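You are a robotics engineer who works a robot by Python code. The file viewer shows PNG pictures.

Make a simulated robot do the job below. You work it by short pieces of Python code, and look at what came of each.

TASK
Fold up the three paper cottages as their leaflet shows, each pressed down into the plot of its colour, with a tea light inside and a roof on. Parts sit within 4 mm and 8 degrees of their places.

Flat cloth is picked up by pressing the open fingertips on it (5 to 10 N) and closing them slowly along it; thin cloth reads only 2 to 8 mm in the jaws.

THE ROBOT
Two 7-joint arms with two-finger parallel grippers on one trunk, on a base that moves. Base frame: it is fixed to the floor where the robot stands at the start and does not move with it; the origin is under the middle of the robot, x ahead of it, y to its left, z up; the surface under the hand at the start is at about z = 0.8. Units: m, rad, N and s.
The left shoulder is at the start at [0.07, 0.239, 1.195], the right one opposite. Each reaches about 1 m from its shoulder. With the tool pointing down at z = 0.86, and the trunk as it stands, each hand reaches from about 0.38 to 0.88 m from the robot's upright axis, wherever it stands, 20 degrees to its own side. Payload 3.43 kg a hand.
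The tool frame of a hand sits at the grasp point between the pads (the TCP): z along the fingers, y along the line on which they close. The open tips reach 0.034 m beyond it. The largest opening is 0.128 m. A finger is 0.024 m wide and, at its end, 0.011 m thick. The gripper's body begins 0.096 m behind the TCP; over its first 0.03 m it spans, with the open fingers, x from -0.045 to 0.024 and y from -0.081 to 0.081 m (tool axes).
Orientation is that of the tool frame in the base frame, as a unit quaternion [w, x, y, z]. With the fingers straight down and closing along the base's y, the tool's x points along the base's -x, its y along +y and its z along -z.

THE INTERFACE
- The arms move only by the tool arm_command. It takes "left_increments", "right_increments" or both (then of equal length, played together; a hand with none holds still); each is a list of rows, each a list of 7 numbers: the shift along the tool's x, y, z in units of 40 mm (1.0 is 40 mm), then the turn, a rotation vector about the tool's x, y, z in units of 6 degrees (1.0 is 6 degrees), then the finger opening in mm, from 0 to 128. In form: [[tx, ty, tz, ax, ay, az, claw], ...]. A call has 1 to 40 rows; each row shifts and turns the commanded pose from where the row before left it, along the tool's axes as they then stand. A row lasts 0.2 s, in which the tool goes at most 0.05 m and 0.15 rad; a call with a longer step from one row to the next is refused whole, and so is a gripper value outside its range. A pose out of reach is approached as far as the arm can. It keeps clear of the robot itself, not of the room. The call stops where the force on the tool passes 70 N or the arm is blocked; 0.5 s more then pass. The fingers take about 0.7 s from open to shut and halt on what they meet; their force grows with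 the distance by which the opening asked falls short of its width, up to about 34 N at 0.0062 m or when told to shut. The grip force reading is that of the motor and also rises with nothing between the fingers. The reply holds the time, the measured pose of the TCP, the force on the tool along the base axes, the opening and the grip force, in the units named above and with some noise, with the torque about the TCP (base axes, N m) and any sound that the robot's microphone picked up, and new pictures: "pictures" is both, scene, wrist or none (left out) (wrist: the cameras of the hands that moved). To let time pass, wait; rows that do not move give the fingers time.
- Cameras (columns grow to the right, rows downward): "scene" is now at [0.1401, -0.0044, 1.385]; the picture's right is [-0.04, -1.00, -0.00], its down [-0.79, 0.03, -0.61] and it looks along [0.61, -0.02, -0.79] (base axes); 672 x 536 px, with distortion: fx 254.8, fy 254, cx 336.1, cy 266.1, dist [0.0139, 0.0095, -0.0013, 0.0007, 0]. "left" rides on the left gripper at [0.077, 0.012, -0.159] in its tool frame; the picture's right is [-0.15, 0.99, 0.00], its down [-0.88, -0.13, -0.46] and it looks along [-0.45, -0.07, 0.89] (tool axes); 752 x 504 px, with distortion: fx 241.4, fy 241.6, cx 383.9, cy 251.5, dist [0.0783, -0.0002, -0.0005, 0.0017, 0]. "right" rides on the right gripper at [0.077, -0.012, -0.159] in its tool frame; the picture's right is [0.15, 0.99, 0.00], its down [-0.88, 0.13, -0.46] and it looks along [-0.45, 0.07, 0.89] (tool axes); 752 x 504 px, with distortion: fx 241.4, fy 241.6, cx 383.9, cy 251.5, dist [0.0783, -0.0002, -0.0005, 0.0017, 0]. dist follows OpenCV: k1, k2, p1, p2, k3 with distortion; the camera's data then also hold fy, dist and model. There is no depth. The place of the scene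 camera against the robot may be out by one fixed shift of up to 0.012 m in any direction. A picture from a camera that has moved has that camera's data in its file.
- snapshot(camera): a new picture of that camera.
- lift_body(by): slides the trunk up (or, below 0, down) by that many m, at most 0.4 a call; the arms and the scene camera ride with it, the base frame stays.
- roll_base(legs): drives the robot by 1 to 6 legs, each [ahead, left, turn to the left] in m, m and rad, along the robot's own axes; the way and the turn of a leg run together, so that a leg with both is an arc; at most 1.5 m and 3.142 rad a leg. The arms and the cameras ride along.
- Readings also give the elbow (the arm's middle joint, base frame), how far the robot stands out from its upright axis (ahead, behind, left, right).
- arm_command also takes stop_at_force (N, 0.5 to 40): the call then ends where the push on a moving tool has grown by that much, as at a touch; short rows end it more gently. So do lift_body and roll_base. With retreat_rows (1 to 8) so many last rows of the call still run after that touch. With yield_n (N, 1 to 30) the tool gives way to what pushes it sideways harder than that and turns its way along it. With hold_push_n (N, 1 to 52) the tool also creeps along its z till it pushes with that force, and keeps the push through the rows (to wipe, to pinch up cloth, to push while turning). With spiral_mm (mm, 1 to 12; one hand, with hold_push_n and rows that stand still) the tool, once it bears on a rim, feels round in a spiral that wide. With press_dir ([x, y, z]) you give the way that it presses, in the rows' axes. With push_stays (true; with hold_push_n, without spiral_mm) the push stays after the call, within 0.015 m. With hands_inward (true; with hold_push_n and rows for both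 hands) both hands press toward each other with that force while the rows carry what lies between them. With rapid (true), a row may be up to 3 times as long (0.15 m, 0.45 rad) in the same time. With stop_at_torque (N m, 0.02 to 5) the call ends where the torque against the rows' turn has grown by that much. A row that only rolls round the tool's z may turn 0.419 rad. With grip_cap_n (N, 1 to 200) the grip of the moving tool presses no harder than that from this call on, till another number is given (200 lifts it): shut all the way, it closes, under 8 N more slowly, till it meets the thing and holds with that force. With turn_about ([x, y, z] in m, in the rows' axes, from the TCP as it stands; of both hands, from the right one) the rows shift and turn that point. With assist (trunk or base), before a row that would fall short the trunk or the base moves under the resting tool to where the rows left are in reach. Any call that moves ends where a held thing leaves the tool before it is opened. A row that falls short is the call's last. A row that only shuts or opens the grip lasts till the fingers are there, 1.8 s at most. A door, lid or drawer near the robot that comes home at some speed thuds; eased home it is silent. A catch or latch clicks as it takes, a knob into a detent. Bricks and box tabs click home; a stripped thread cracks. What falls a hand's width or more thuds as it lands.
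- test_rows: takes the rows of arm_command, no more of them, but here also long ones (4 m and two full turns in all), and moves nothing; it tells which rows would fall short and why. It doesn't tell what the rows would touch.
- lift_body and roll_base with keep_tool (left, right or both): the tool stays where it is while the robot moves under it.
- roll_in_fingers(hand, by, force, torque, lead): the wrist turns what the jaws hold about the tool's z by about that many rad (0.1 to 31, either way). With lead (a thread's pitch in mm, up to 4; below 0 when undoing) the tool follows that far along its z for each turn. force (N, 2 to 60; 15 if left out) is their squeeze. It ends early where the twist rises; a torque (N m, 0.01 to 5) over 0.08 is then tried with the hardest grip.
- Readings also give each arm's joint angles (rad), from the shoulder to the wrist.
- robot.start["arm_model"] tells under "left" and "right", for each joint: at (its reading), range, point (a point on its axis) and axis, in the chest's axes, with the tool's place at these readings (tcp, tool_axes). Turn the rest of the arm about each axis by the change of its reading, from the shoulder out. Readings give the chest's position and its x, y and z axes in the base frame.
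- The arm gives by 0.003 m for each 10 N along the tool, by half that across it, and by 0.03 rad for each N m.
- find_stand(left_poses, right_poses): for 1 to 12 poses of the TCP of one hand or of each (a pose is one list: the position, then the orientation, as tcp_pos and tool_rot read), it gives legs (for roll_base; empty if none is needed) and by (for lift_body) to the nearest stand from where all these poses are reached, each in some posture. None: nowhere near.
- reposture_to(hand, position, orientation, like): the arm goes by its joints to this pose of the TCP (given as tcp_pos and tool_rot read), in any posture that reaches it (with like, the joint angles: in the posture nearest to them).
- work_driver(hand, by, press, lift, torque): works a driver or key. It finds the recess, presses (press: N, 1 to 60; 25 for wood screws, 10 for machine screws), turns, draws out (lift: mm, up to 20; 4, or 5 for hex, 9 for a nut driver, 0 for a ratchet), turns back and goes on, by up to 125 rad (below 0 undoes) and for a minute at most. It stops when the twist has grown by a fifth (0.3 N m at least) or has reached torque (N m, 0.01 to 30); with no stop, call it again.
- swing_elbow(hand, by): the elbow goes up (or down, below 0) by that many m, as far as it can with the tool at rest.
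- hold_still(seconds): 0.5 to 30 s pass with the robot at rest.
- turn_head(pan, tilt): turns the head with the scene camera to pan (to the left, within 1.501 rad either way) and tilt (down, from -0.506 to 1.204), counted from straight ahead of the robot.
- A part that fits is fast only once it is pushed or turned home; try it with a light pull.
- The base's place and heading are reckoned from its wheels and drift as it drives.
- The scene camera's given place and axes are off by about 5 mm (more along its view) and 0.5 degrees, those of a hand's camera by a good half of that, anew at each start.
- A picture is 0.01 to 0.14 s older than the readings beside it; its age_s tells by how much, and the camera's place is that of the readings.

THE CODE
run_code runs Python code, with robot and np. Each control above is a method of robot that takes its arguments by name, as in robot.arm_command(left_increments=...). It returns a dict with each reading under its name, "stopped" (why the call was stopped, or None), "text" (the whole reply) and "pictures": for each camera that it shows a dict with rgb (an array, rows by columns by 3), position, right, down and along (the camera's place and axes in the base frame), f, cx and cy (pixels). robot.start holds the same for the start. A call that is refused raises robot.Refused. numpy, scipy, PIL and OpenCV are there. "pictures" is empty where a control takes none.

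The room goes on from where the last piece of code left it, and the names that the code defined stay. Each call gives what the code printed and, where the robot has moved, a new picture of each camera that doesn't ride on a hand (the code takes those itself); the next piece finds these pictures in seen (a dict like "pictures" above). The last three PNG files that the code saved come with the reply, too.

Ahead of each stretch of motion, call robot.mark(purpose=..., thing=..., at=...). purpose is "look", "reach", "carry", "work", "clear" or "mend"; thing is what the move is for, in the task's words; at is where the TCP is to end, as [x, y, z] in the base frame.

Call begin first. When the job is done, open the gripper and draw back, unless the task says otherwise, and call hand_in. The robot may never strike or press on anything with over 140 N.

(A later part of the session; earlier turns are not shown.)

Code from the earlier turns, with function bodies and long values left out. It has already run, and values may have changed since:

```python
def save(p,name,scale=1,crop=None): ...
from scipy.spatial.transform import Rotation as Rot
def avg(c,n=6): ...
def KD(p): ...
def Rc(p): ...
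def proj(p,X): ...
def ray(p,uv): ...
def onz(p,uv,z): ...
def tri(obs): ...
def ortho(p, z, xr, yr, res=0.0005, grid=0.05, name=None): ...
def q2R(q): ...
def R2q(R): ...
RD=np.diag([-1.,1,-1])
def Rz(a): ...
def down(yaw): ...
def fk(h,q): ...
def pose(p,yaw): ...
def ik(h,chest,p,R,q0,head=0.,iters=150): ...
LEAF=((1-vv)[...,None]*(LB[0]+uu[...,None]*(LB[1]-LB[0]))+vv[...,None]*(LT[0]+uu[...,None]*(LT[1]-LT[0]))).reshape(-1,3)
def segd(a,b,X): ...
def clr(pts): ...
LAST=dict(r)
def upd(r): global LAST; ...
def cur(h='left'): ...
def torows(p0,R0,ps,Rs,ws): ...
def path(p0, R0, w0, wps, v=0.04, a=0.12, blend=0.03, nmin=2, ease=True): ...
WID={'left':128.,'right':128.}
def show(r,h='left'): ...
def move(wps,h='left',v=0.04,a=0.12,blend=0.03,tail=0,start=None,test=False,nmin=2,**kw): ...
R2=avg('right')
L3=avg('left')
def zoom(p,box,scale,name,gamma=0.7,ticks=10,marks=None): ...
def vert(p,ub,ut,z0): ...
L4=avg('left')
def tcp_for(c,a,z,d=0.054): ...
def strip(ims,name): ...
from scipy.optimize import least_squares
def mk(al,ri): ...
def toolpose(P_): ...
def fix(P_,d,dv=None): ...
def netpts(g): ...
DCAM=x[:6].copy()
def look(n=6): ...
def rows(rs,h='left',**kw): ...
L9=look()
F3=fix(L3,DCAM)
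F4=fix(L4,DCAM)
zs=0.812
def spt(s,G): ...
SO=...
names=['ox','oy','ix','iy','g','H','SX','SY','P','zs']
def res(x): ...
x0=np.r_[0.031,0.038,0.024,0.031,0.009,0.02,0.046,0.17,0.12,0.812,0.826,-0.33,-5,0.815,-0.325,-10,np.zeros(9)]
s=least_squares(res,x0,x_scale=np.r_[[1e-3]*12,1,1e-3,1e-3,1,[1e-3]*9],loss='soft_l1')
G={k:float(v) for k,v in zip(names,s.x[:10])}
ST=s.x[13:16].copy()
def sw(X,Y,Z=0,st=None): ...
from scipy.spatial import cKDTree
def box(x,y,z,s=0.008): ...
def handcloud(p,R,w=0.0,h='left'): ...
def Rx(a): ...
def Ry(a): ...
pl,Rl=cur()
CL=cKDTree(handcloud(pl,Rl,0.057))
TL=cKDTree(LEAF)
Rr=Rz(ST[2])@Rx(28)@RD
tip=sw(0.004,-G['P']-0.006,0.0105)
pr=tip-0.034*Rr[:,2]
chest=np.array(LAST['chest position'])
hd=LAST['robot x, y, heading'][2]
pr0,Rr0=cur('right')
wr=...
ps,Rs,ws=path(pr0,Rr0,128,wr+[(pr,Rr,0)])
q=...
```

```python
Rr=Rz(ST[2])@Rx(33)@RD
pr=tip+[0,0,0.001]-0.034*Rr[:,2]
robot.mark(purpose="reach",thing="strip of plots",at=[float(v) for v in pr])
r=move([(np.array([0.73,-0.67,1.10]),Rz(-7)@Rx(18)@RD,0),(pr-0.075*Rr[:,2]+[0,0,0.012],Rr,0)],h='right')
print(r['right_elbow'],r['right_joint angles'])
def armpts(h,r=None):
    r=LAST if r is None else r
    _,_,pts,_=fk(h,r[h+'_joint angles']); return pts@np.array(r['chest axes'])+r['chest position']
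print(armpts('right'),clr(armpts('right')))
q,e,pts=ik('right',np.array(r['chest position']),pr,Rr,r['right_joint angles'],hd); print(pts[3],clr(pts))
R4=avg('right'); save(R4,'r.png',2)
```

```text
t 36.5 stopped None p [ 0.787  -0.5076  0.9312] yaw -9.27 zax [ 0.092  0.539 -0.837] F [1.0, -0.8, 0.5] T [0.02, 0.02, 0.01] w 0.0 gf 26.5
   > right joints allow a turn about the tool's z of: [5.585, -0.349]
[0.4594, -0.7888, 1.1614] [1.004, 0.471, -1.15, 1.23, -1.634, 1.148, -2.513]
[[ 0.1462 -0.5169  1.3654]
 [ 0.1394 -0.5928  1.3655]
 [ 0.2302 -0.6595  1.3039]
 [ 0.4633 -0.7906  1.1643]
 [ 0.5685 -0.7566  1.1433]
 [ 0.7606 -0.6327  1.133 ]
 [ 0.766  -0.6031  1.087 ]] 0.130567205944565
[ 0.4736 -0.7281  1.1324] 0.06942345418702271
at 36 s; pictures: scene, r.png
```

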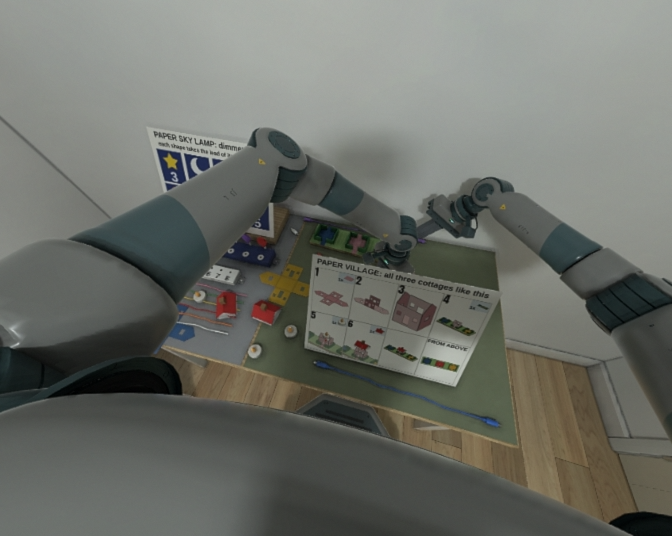

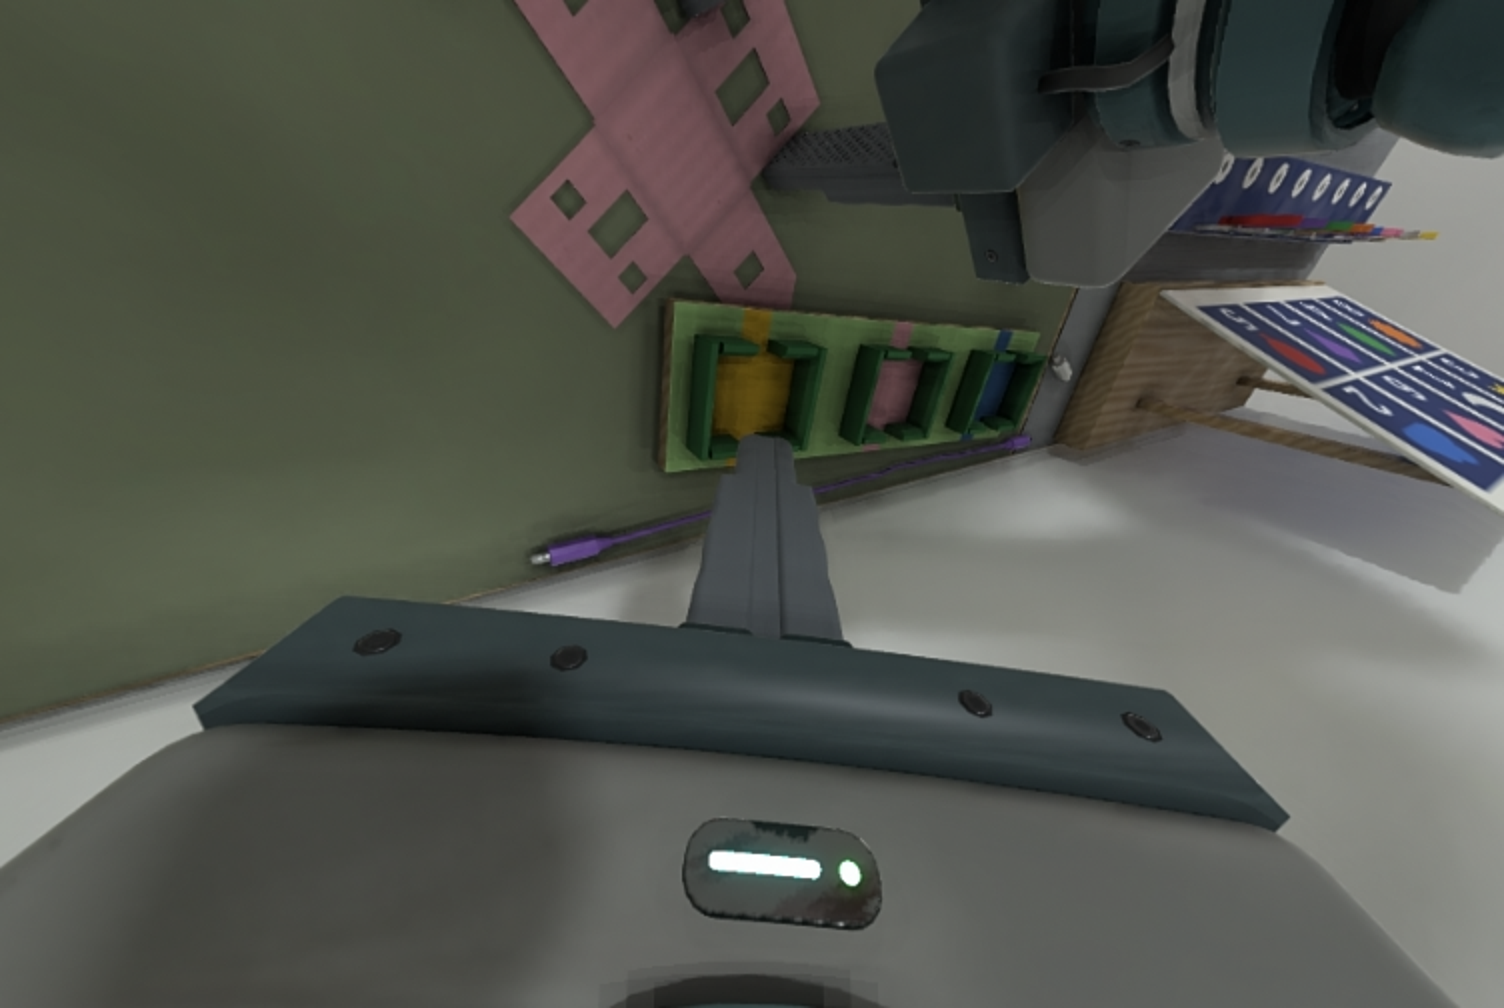

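```python
def plotlines(k,st=None):
    y=k*G['P']; L=[]
    for Z,a,b in ((G['H'],G['ox'],G['oy']),(0,G['ix'],G['iy'])):
        L.append([sw(sx*a,y+sy*b,Z,st) for sx,sy in ((1,1),(1,-1),(-1,-1),(-1,1),(1,1))])
    return L
def striplines(st=None):
    return sum([plotlines(k,st) for k in (-1,0,1)],[])+[[sw(sx*G['SX'],sy*G['SY'],0,st) for sx,sy in ((1,1),(1,-1),(-1,-1),(-1,1),(1,1))]]
zoom(R4,(310,120,540,260),6,'a.png',0.6,marks=striplines()+[[tip]])
r=upd(robot.swing_elbow(hand='right',by=0.05)); show(r,'right'); print(r['right_elbow'],r['right_joint angles'])
q,e,pts=ik('right',np.array(r['chest position']),pr+[0.027,0,0],Rr,r['right_joint angles'],hd); print(pts[3],clr(pts))
```

```text
t 37.6 stopped None p [ 0.7871 -0.507   0.9313] yaw -9.23 zax [ 0.094  0.539 -0.837] F [0.5, -0.1, -0.8] T [0.01, 0.03, -0.03] w 0.0 gf 26.4
[0.4781, -0.806, 1.2135] [1.164, 0.51, -1.466, 1.232, -1.412, 0.969, -2.522]
[ 0.5042 -0.708   1.1685] 0.09396237014426671
at 38 s; pictures: scene, a.png
```

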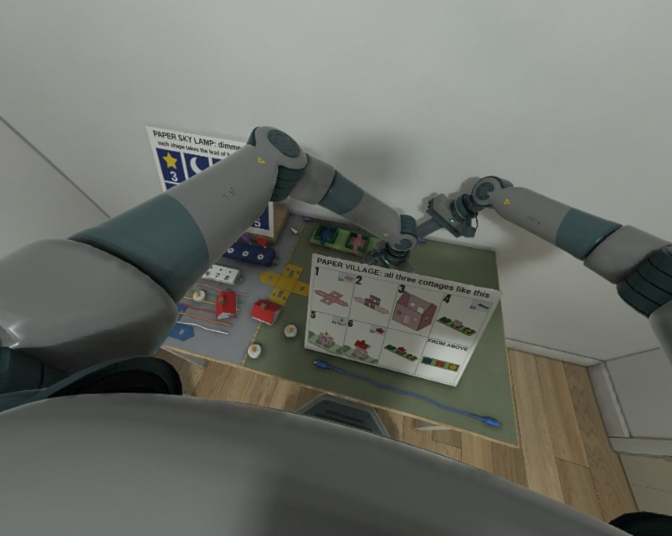

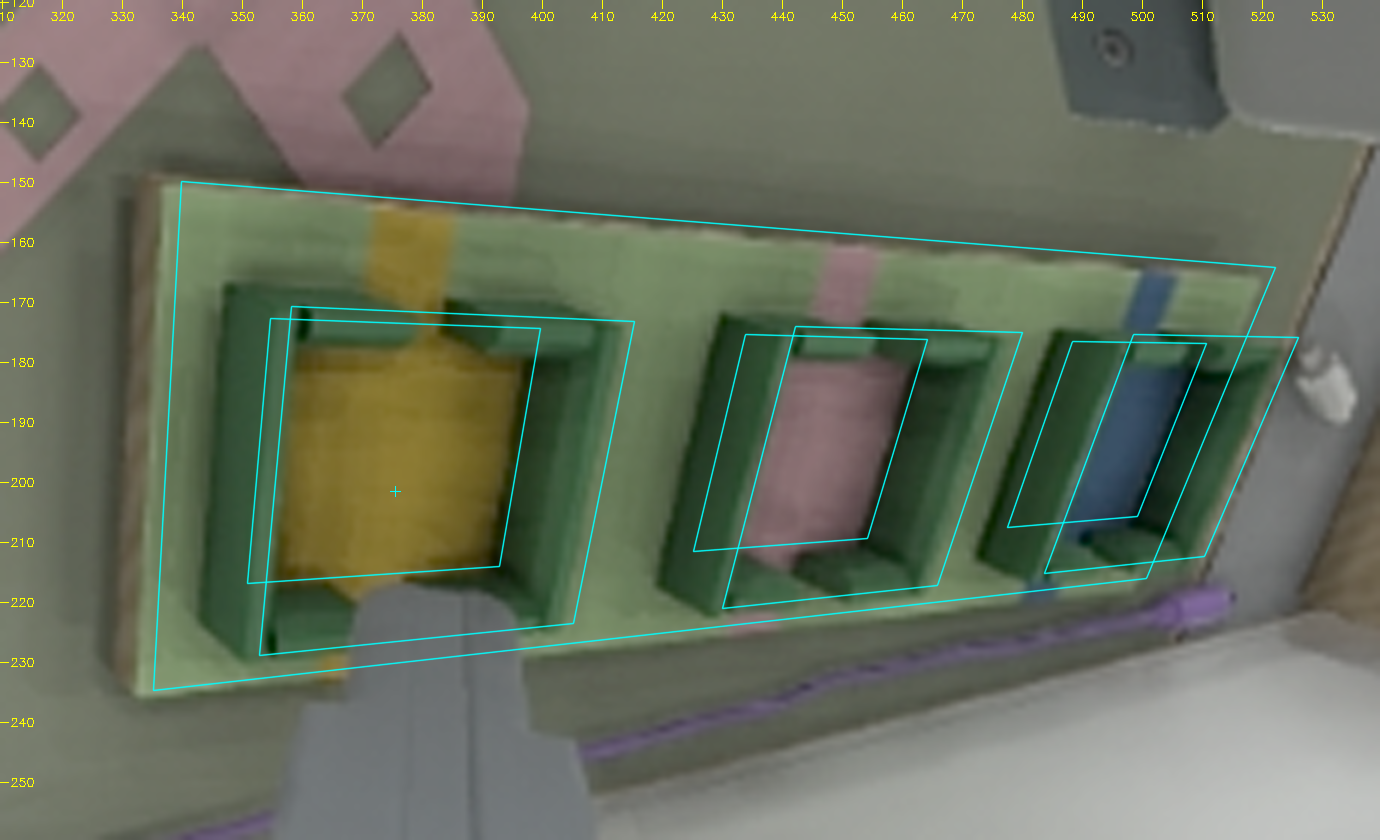

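```python
ex=Rz(ST[2])@[1,0,0]
r=move([(pr-0.03*Rr[:,2]+[0,0,0.006],Rr,0),(pr,Rr,0)],h='right',v=0.02,blend=0.01)
robot.mark(purpose="work",thing="strip of plots",at=[float(v) for v in pr+0.026*ex])
r=move([(pr+0.026*ex,Rr,0)],h='right',v=0.005,stop_at_force=7); show(r,'left')
L10=look(); save(L10,'l.png',2); R5=avg('right'); save(R5,'r.png',2)
```

```text
t 39.5 stopped None p [ 0.7939 -0.4678  0.851 ] yaw -9.63 zax [ 0.081  0.54  -0.838] F [-0.8, 1.2, 0.1] T [0.0, 0.0, 0.02] w 0.0 gf 26.4
   > right joints allow a turn about the tool's z of: [6.283, -0.349]
t 41.5 stopped None p [ 0.8205 -0.4711  0.8533] yaw -9.2 zax [ 0.087  0.536 -0.84 ] F [-2.1, 0.0, 1.1] T [0.04, 0.06, 0.04] w 0.0 gf 26.6
   > right joints allow a turn about the tool's z of: [5.934, -0.175]
t 41.5 stopped None p [ 0.6558 -0.4329  0.8334] yaw -52.72 zax [-0.002  0.001 -1.   ] F [0.3, -0.4, 0.0] T [-0.01, 0.03, -0.02] w 0.0569 gf 10.3
   > right joints allow a turn about the tool's z of: [5.934, -0.175]
at 41 s; pictures: scene, l.png, r.png
```

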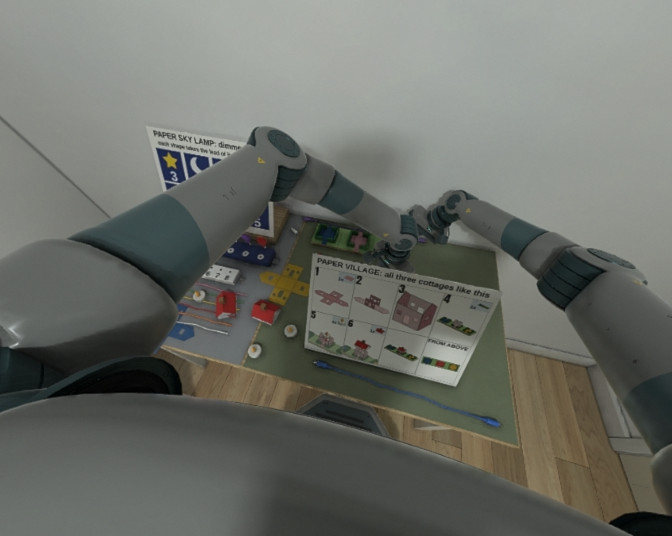

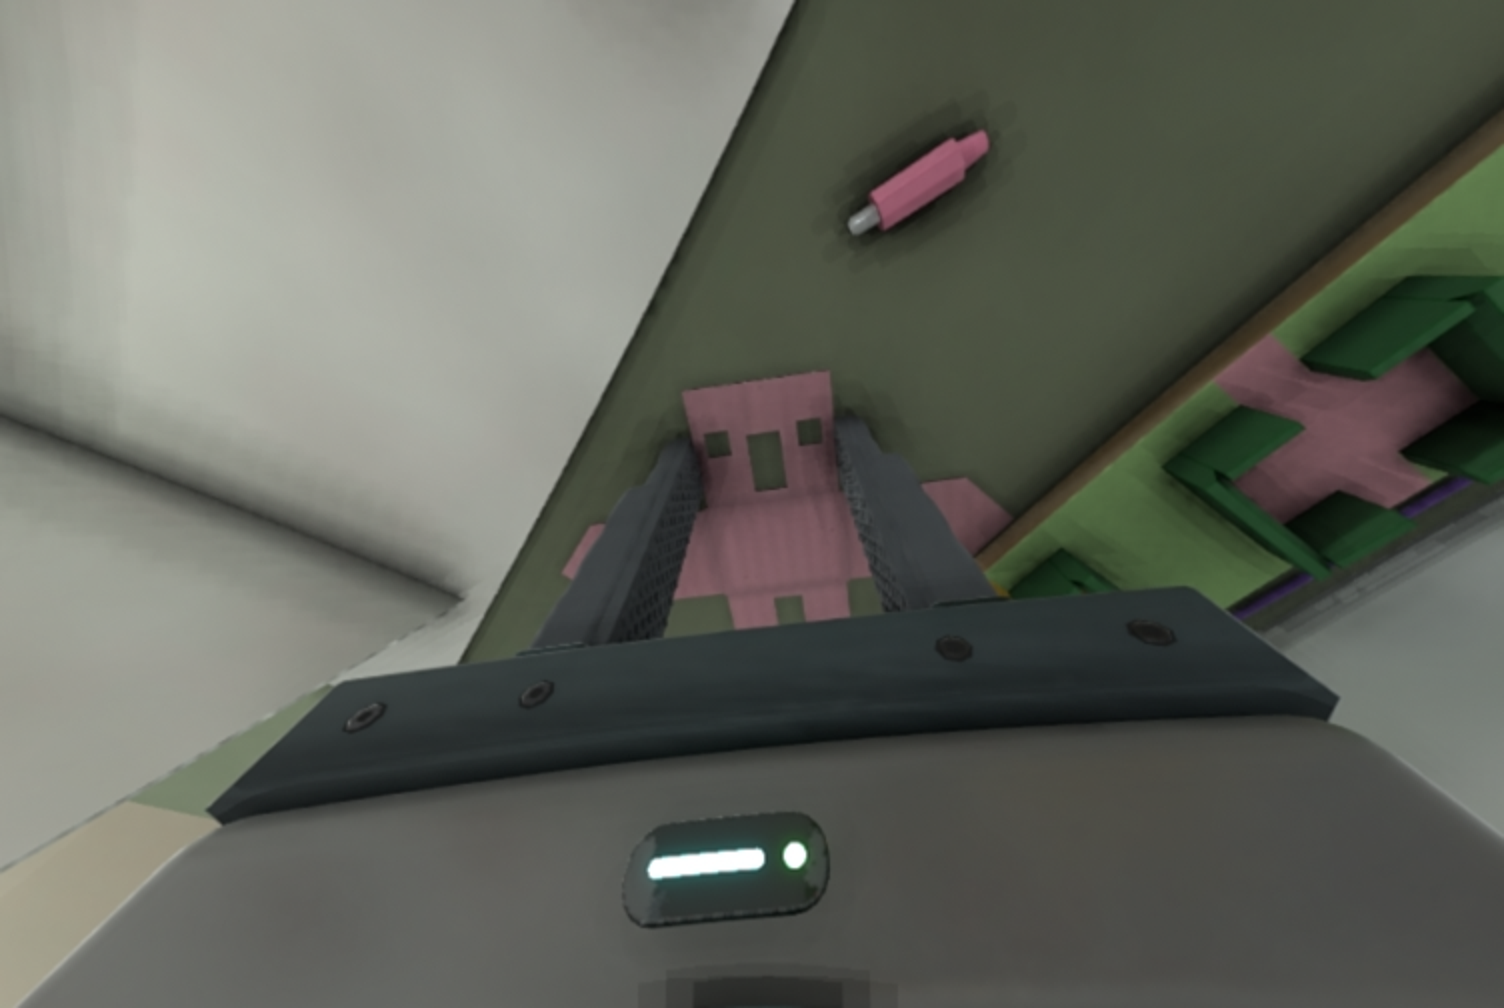

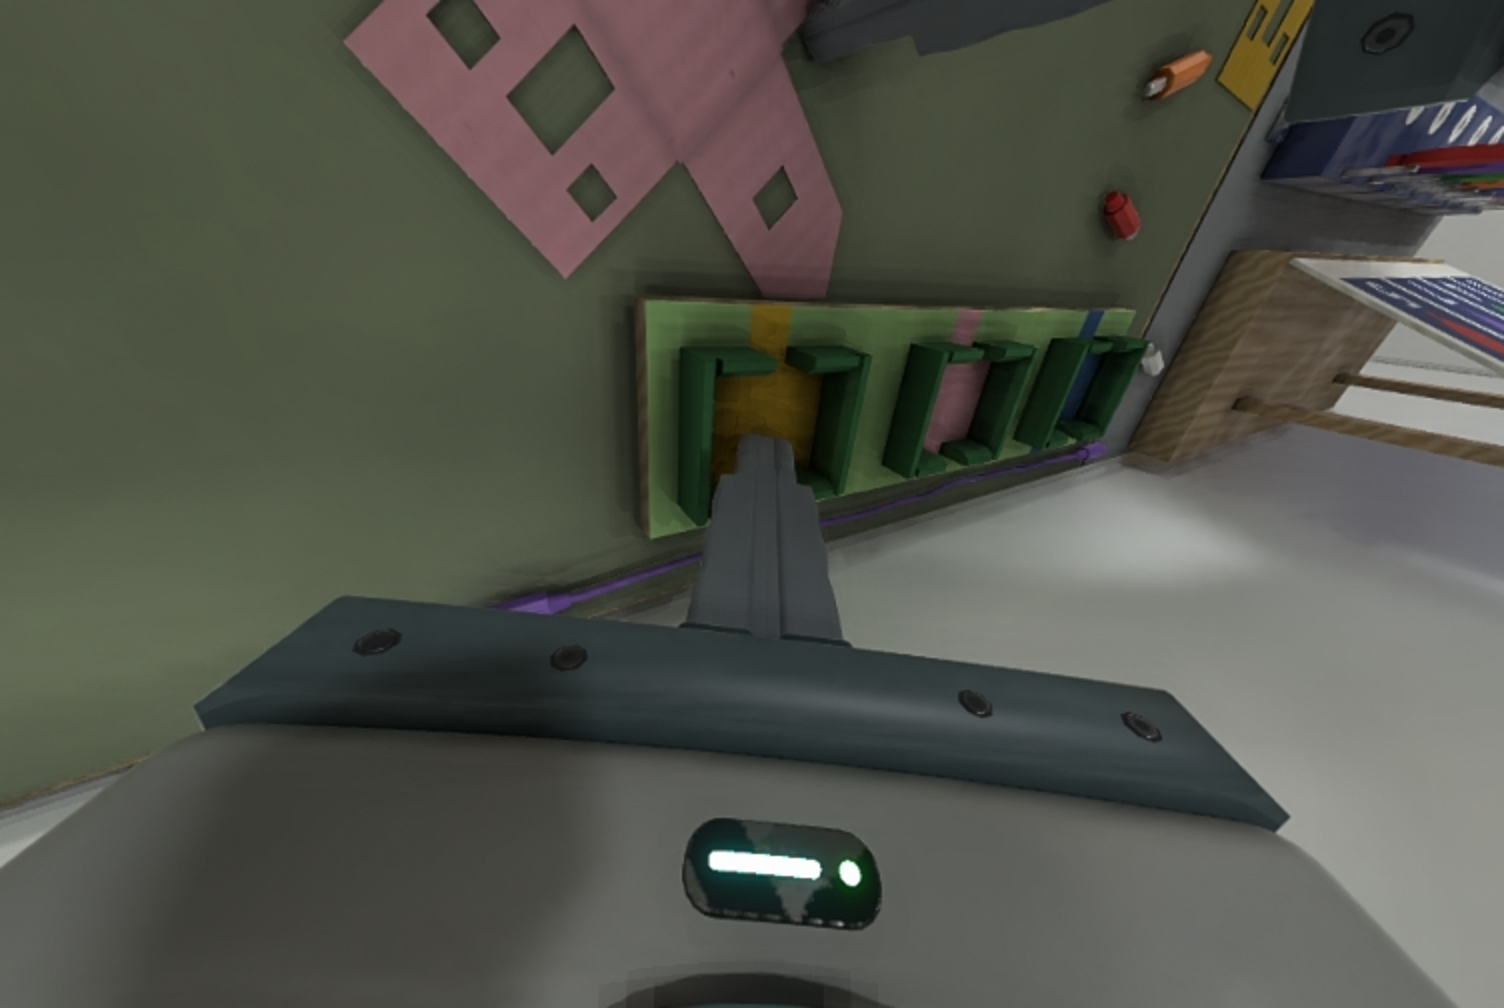

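```python
p,R=cur()
robot.mark(purpose="carry",thing="pink paper cottage",at=[0.648,-0.425,0.835])
r=move([(p+[-0.008,0.006,0.001],Rz(8)@R,45)],v=0.004,a=0.04)
L11=look(); save(L11,'l.png',2); R6=avg('right'); save(R6,'r.png',2)
```

```text
t 43.0 stopped None p [ 0.6476 -0.427   0.8356] yaw -44.67 zax [ 0.004 -0.002 -1.   ] F [0.2, -0.2, 0.0] T [-0.01, 0.0, 0.01] w 0.0569 gf 10.2
   > left joints allow a turn about the tool's z of: [0.524, -6.109]
at 43 s; pictures: scene, l.png, r.png
```

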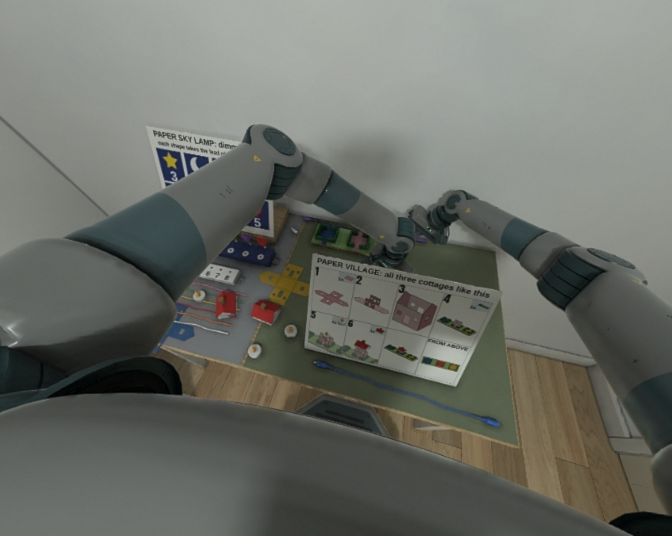

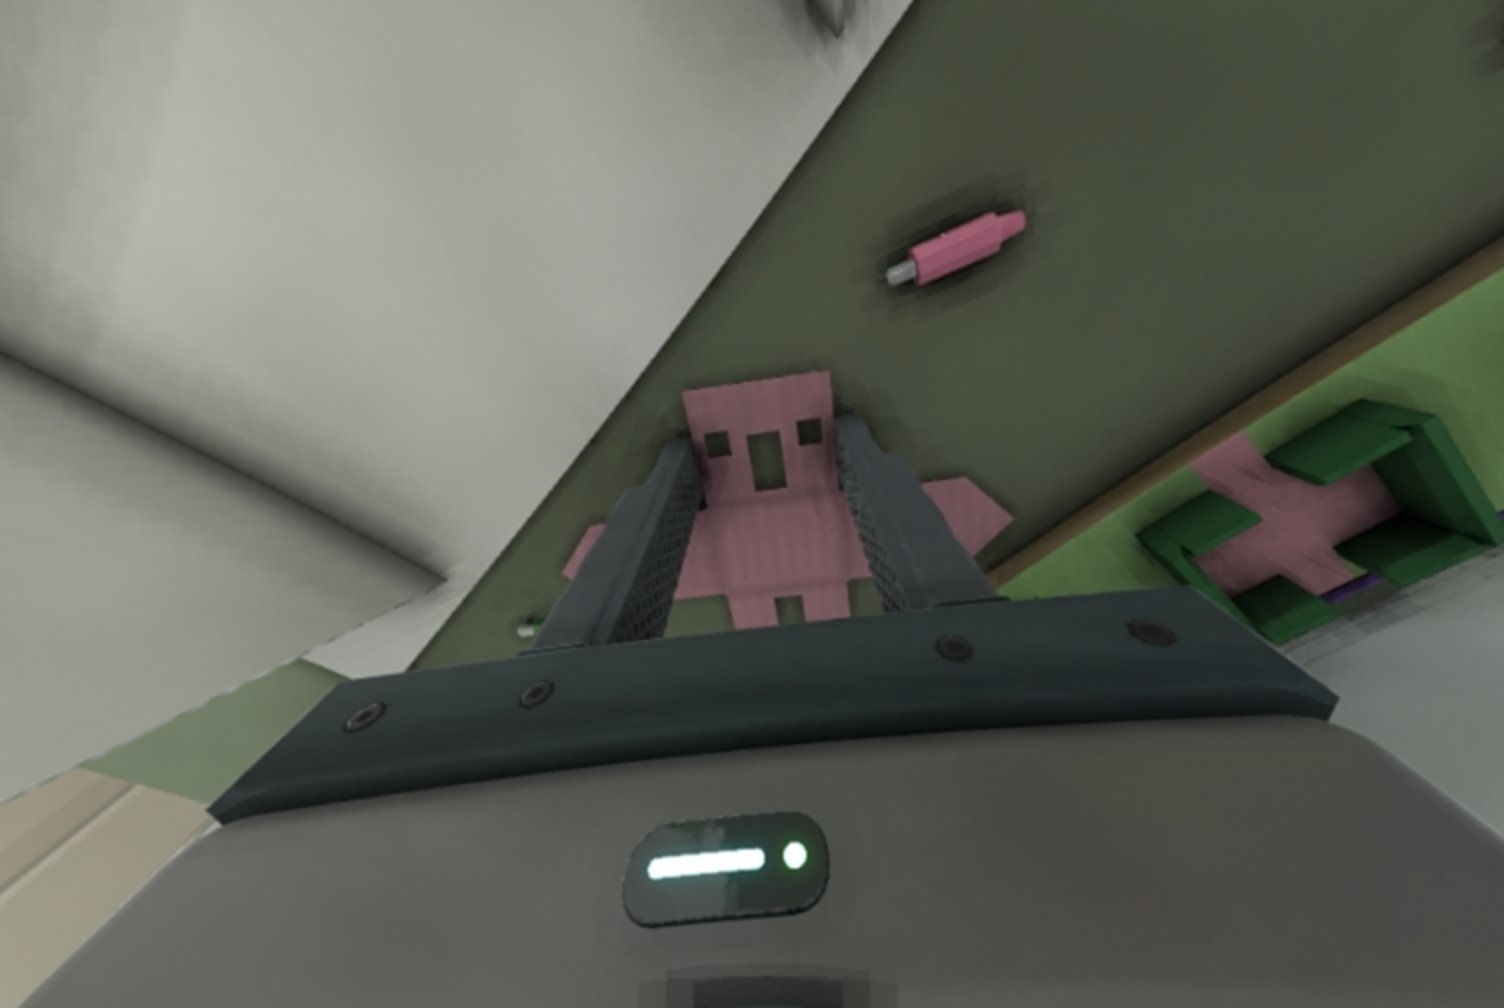

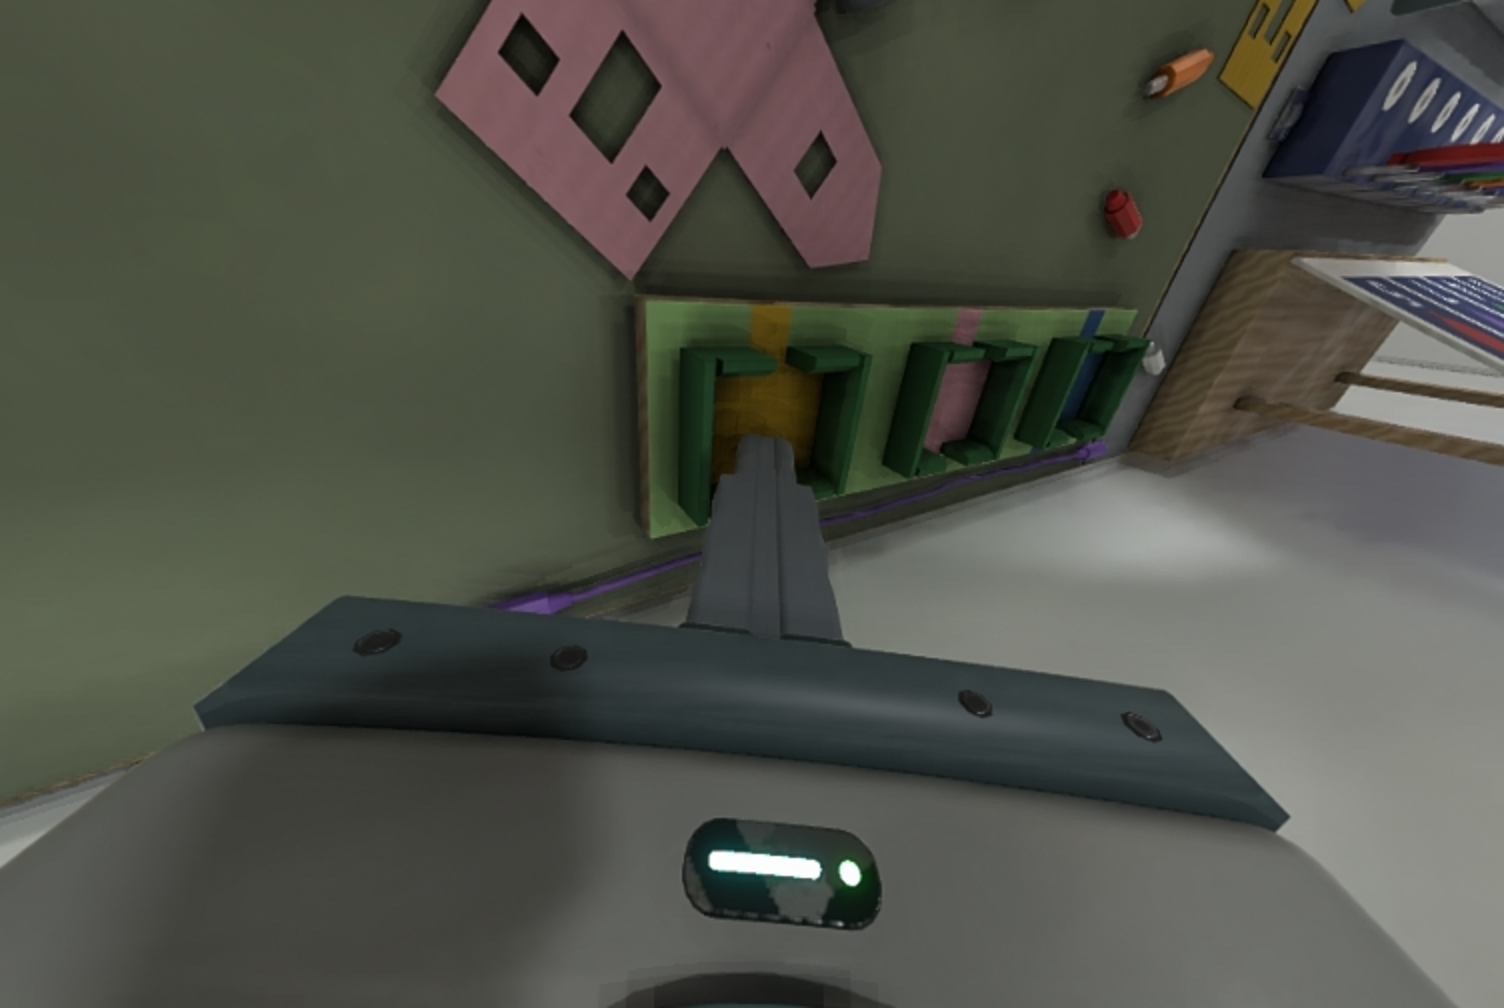

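```python
def move2(wl,wr_,v=0.04,a=0.12,blend=0.02,vl=None,**kw):
    out={}
    for h,w,vv in (('left',wl,vl or v),('right',wr_,v)):
        p0,R0=cur(h); ps,Rs,ws=path(p0,R0,WID[h],w,vv,a,blend); out[h]=torows(p0,R0,ps,Rs,ws); WID[h]=float(ws[-1])
    n=max(len(x) for x in out.values())
    for h in out: out[h]+=[[0,0,0,0,0,0,WID[h]]]*(n-len(out[h]))
    r=upd(robot.arm_command(left_increments=out['left'],right_increments=out['right'],**kw)); show(r,'left'); show(r,'right'); return r
p,R=cur(); q,Q=cur('right')
robot.mark(purpose="carry",thing="pink paper cottage",at=[0.665,-0.41,0.895])
r=move2([(p+[0,0,0.025],R,45),([0.665,-0.41,0.895],down(-36),45)],
        [(q-0.008*ex+[0,0,0.003],Q,0),(q-0.012*ex-0.05*Q[:,2]+[0,0,0.012],Q,0),([0.76,-0.66,1.02],Rz(-7)@Rx(35)@RD,0)],vl=0.012,blend=0.008)
L12=look(); save(L12,'l.png',2); R7=avg('right'); save(R7,'r.png',2)
```

```text
t 45.3 stopped None p [ 0.666  -0.4118  0.8945] yaw -36.22 zax [-0.004  0.001 -1.   ] F [0.3, -0.2, 0.7] T [0.03, -0.04, 0.02] w 0.0569 gf 10.2
   > left joints allow a turn about the tool's z of: [0.698, -5.236]
   > right joints allow a turn about the tool's z of: [6.283, -0.175]
t 45.3 stopped None p [ 0.7573 -0.6598  1.0189] yaw -7.26 zax [ 0.076  0.567 -0.82 ] F [0.1, 0.1, 0.2] T [0.03, -0.02, 0.02] w 0.0 gf 25.9
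   > left joints allow a turn about the tool's z of: [0.698, -5.236]
   > right joints allow a turn about the tool's z of: [6.283, -0.175]
at 45 s; pictures: scene, l.png, r.png
```

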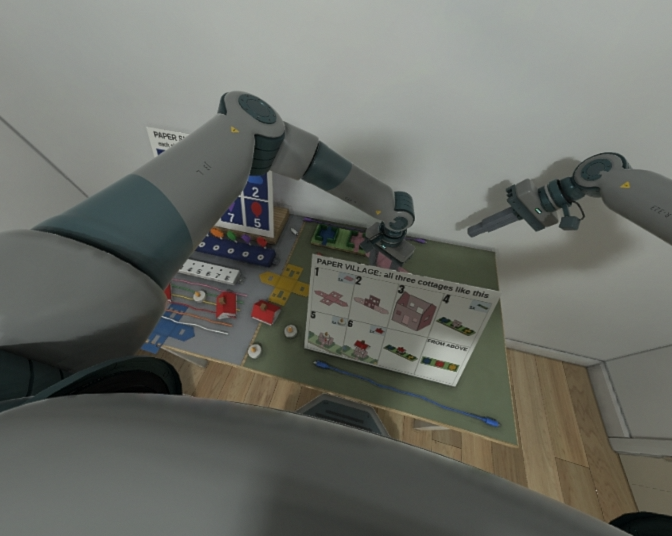

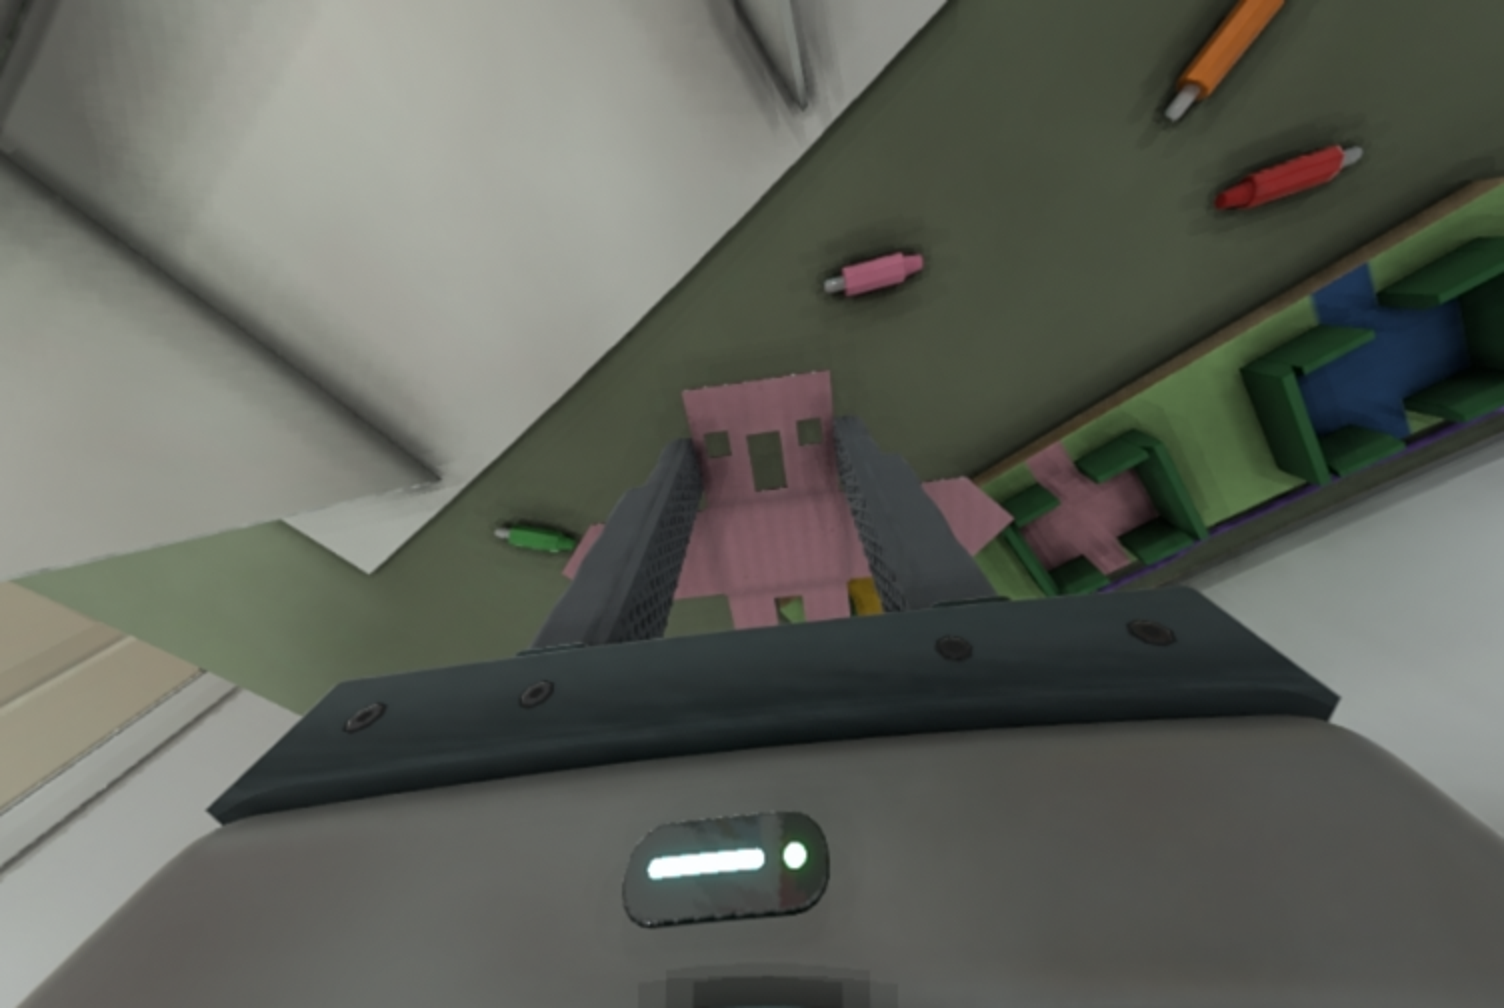

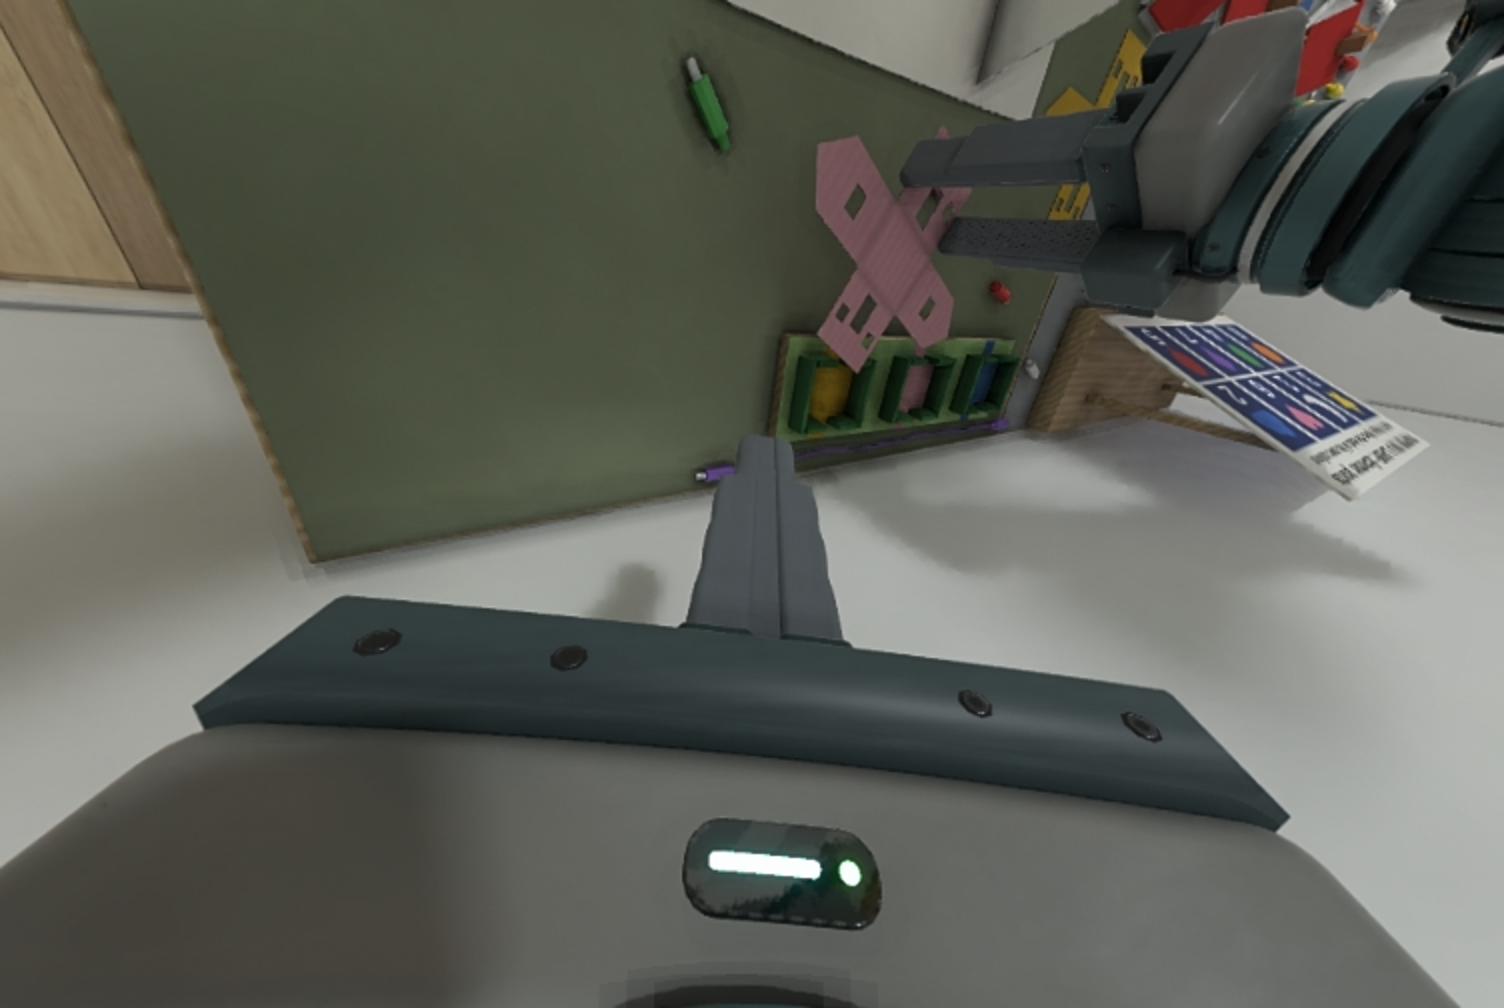

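```python
zoom(L12,(480,80,752,310),5,'a.png',0.55)
zoom(L12,(270,170,520,320),6,'b.png',0.7)
zoom(R2,(170,160,380,230),7,'c.png',0.8)
```

```text
at 45 s; pictures: a.png, b.png, c.png
```

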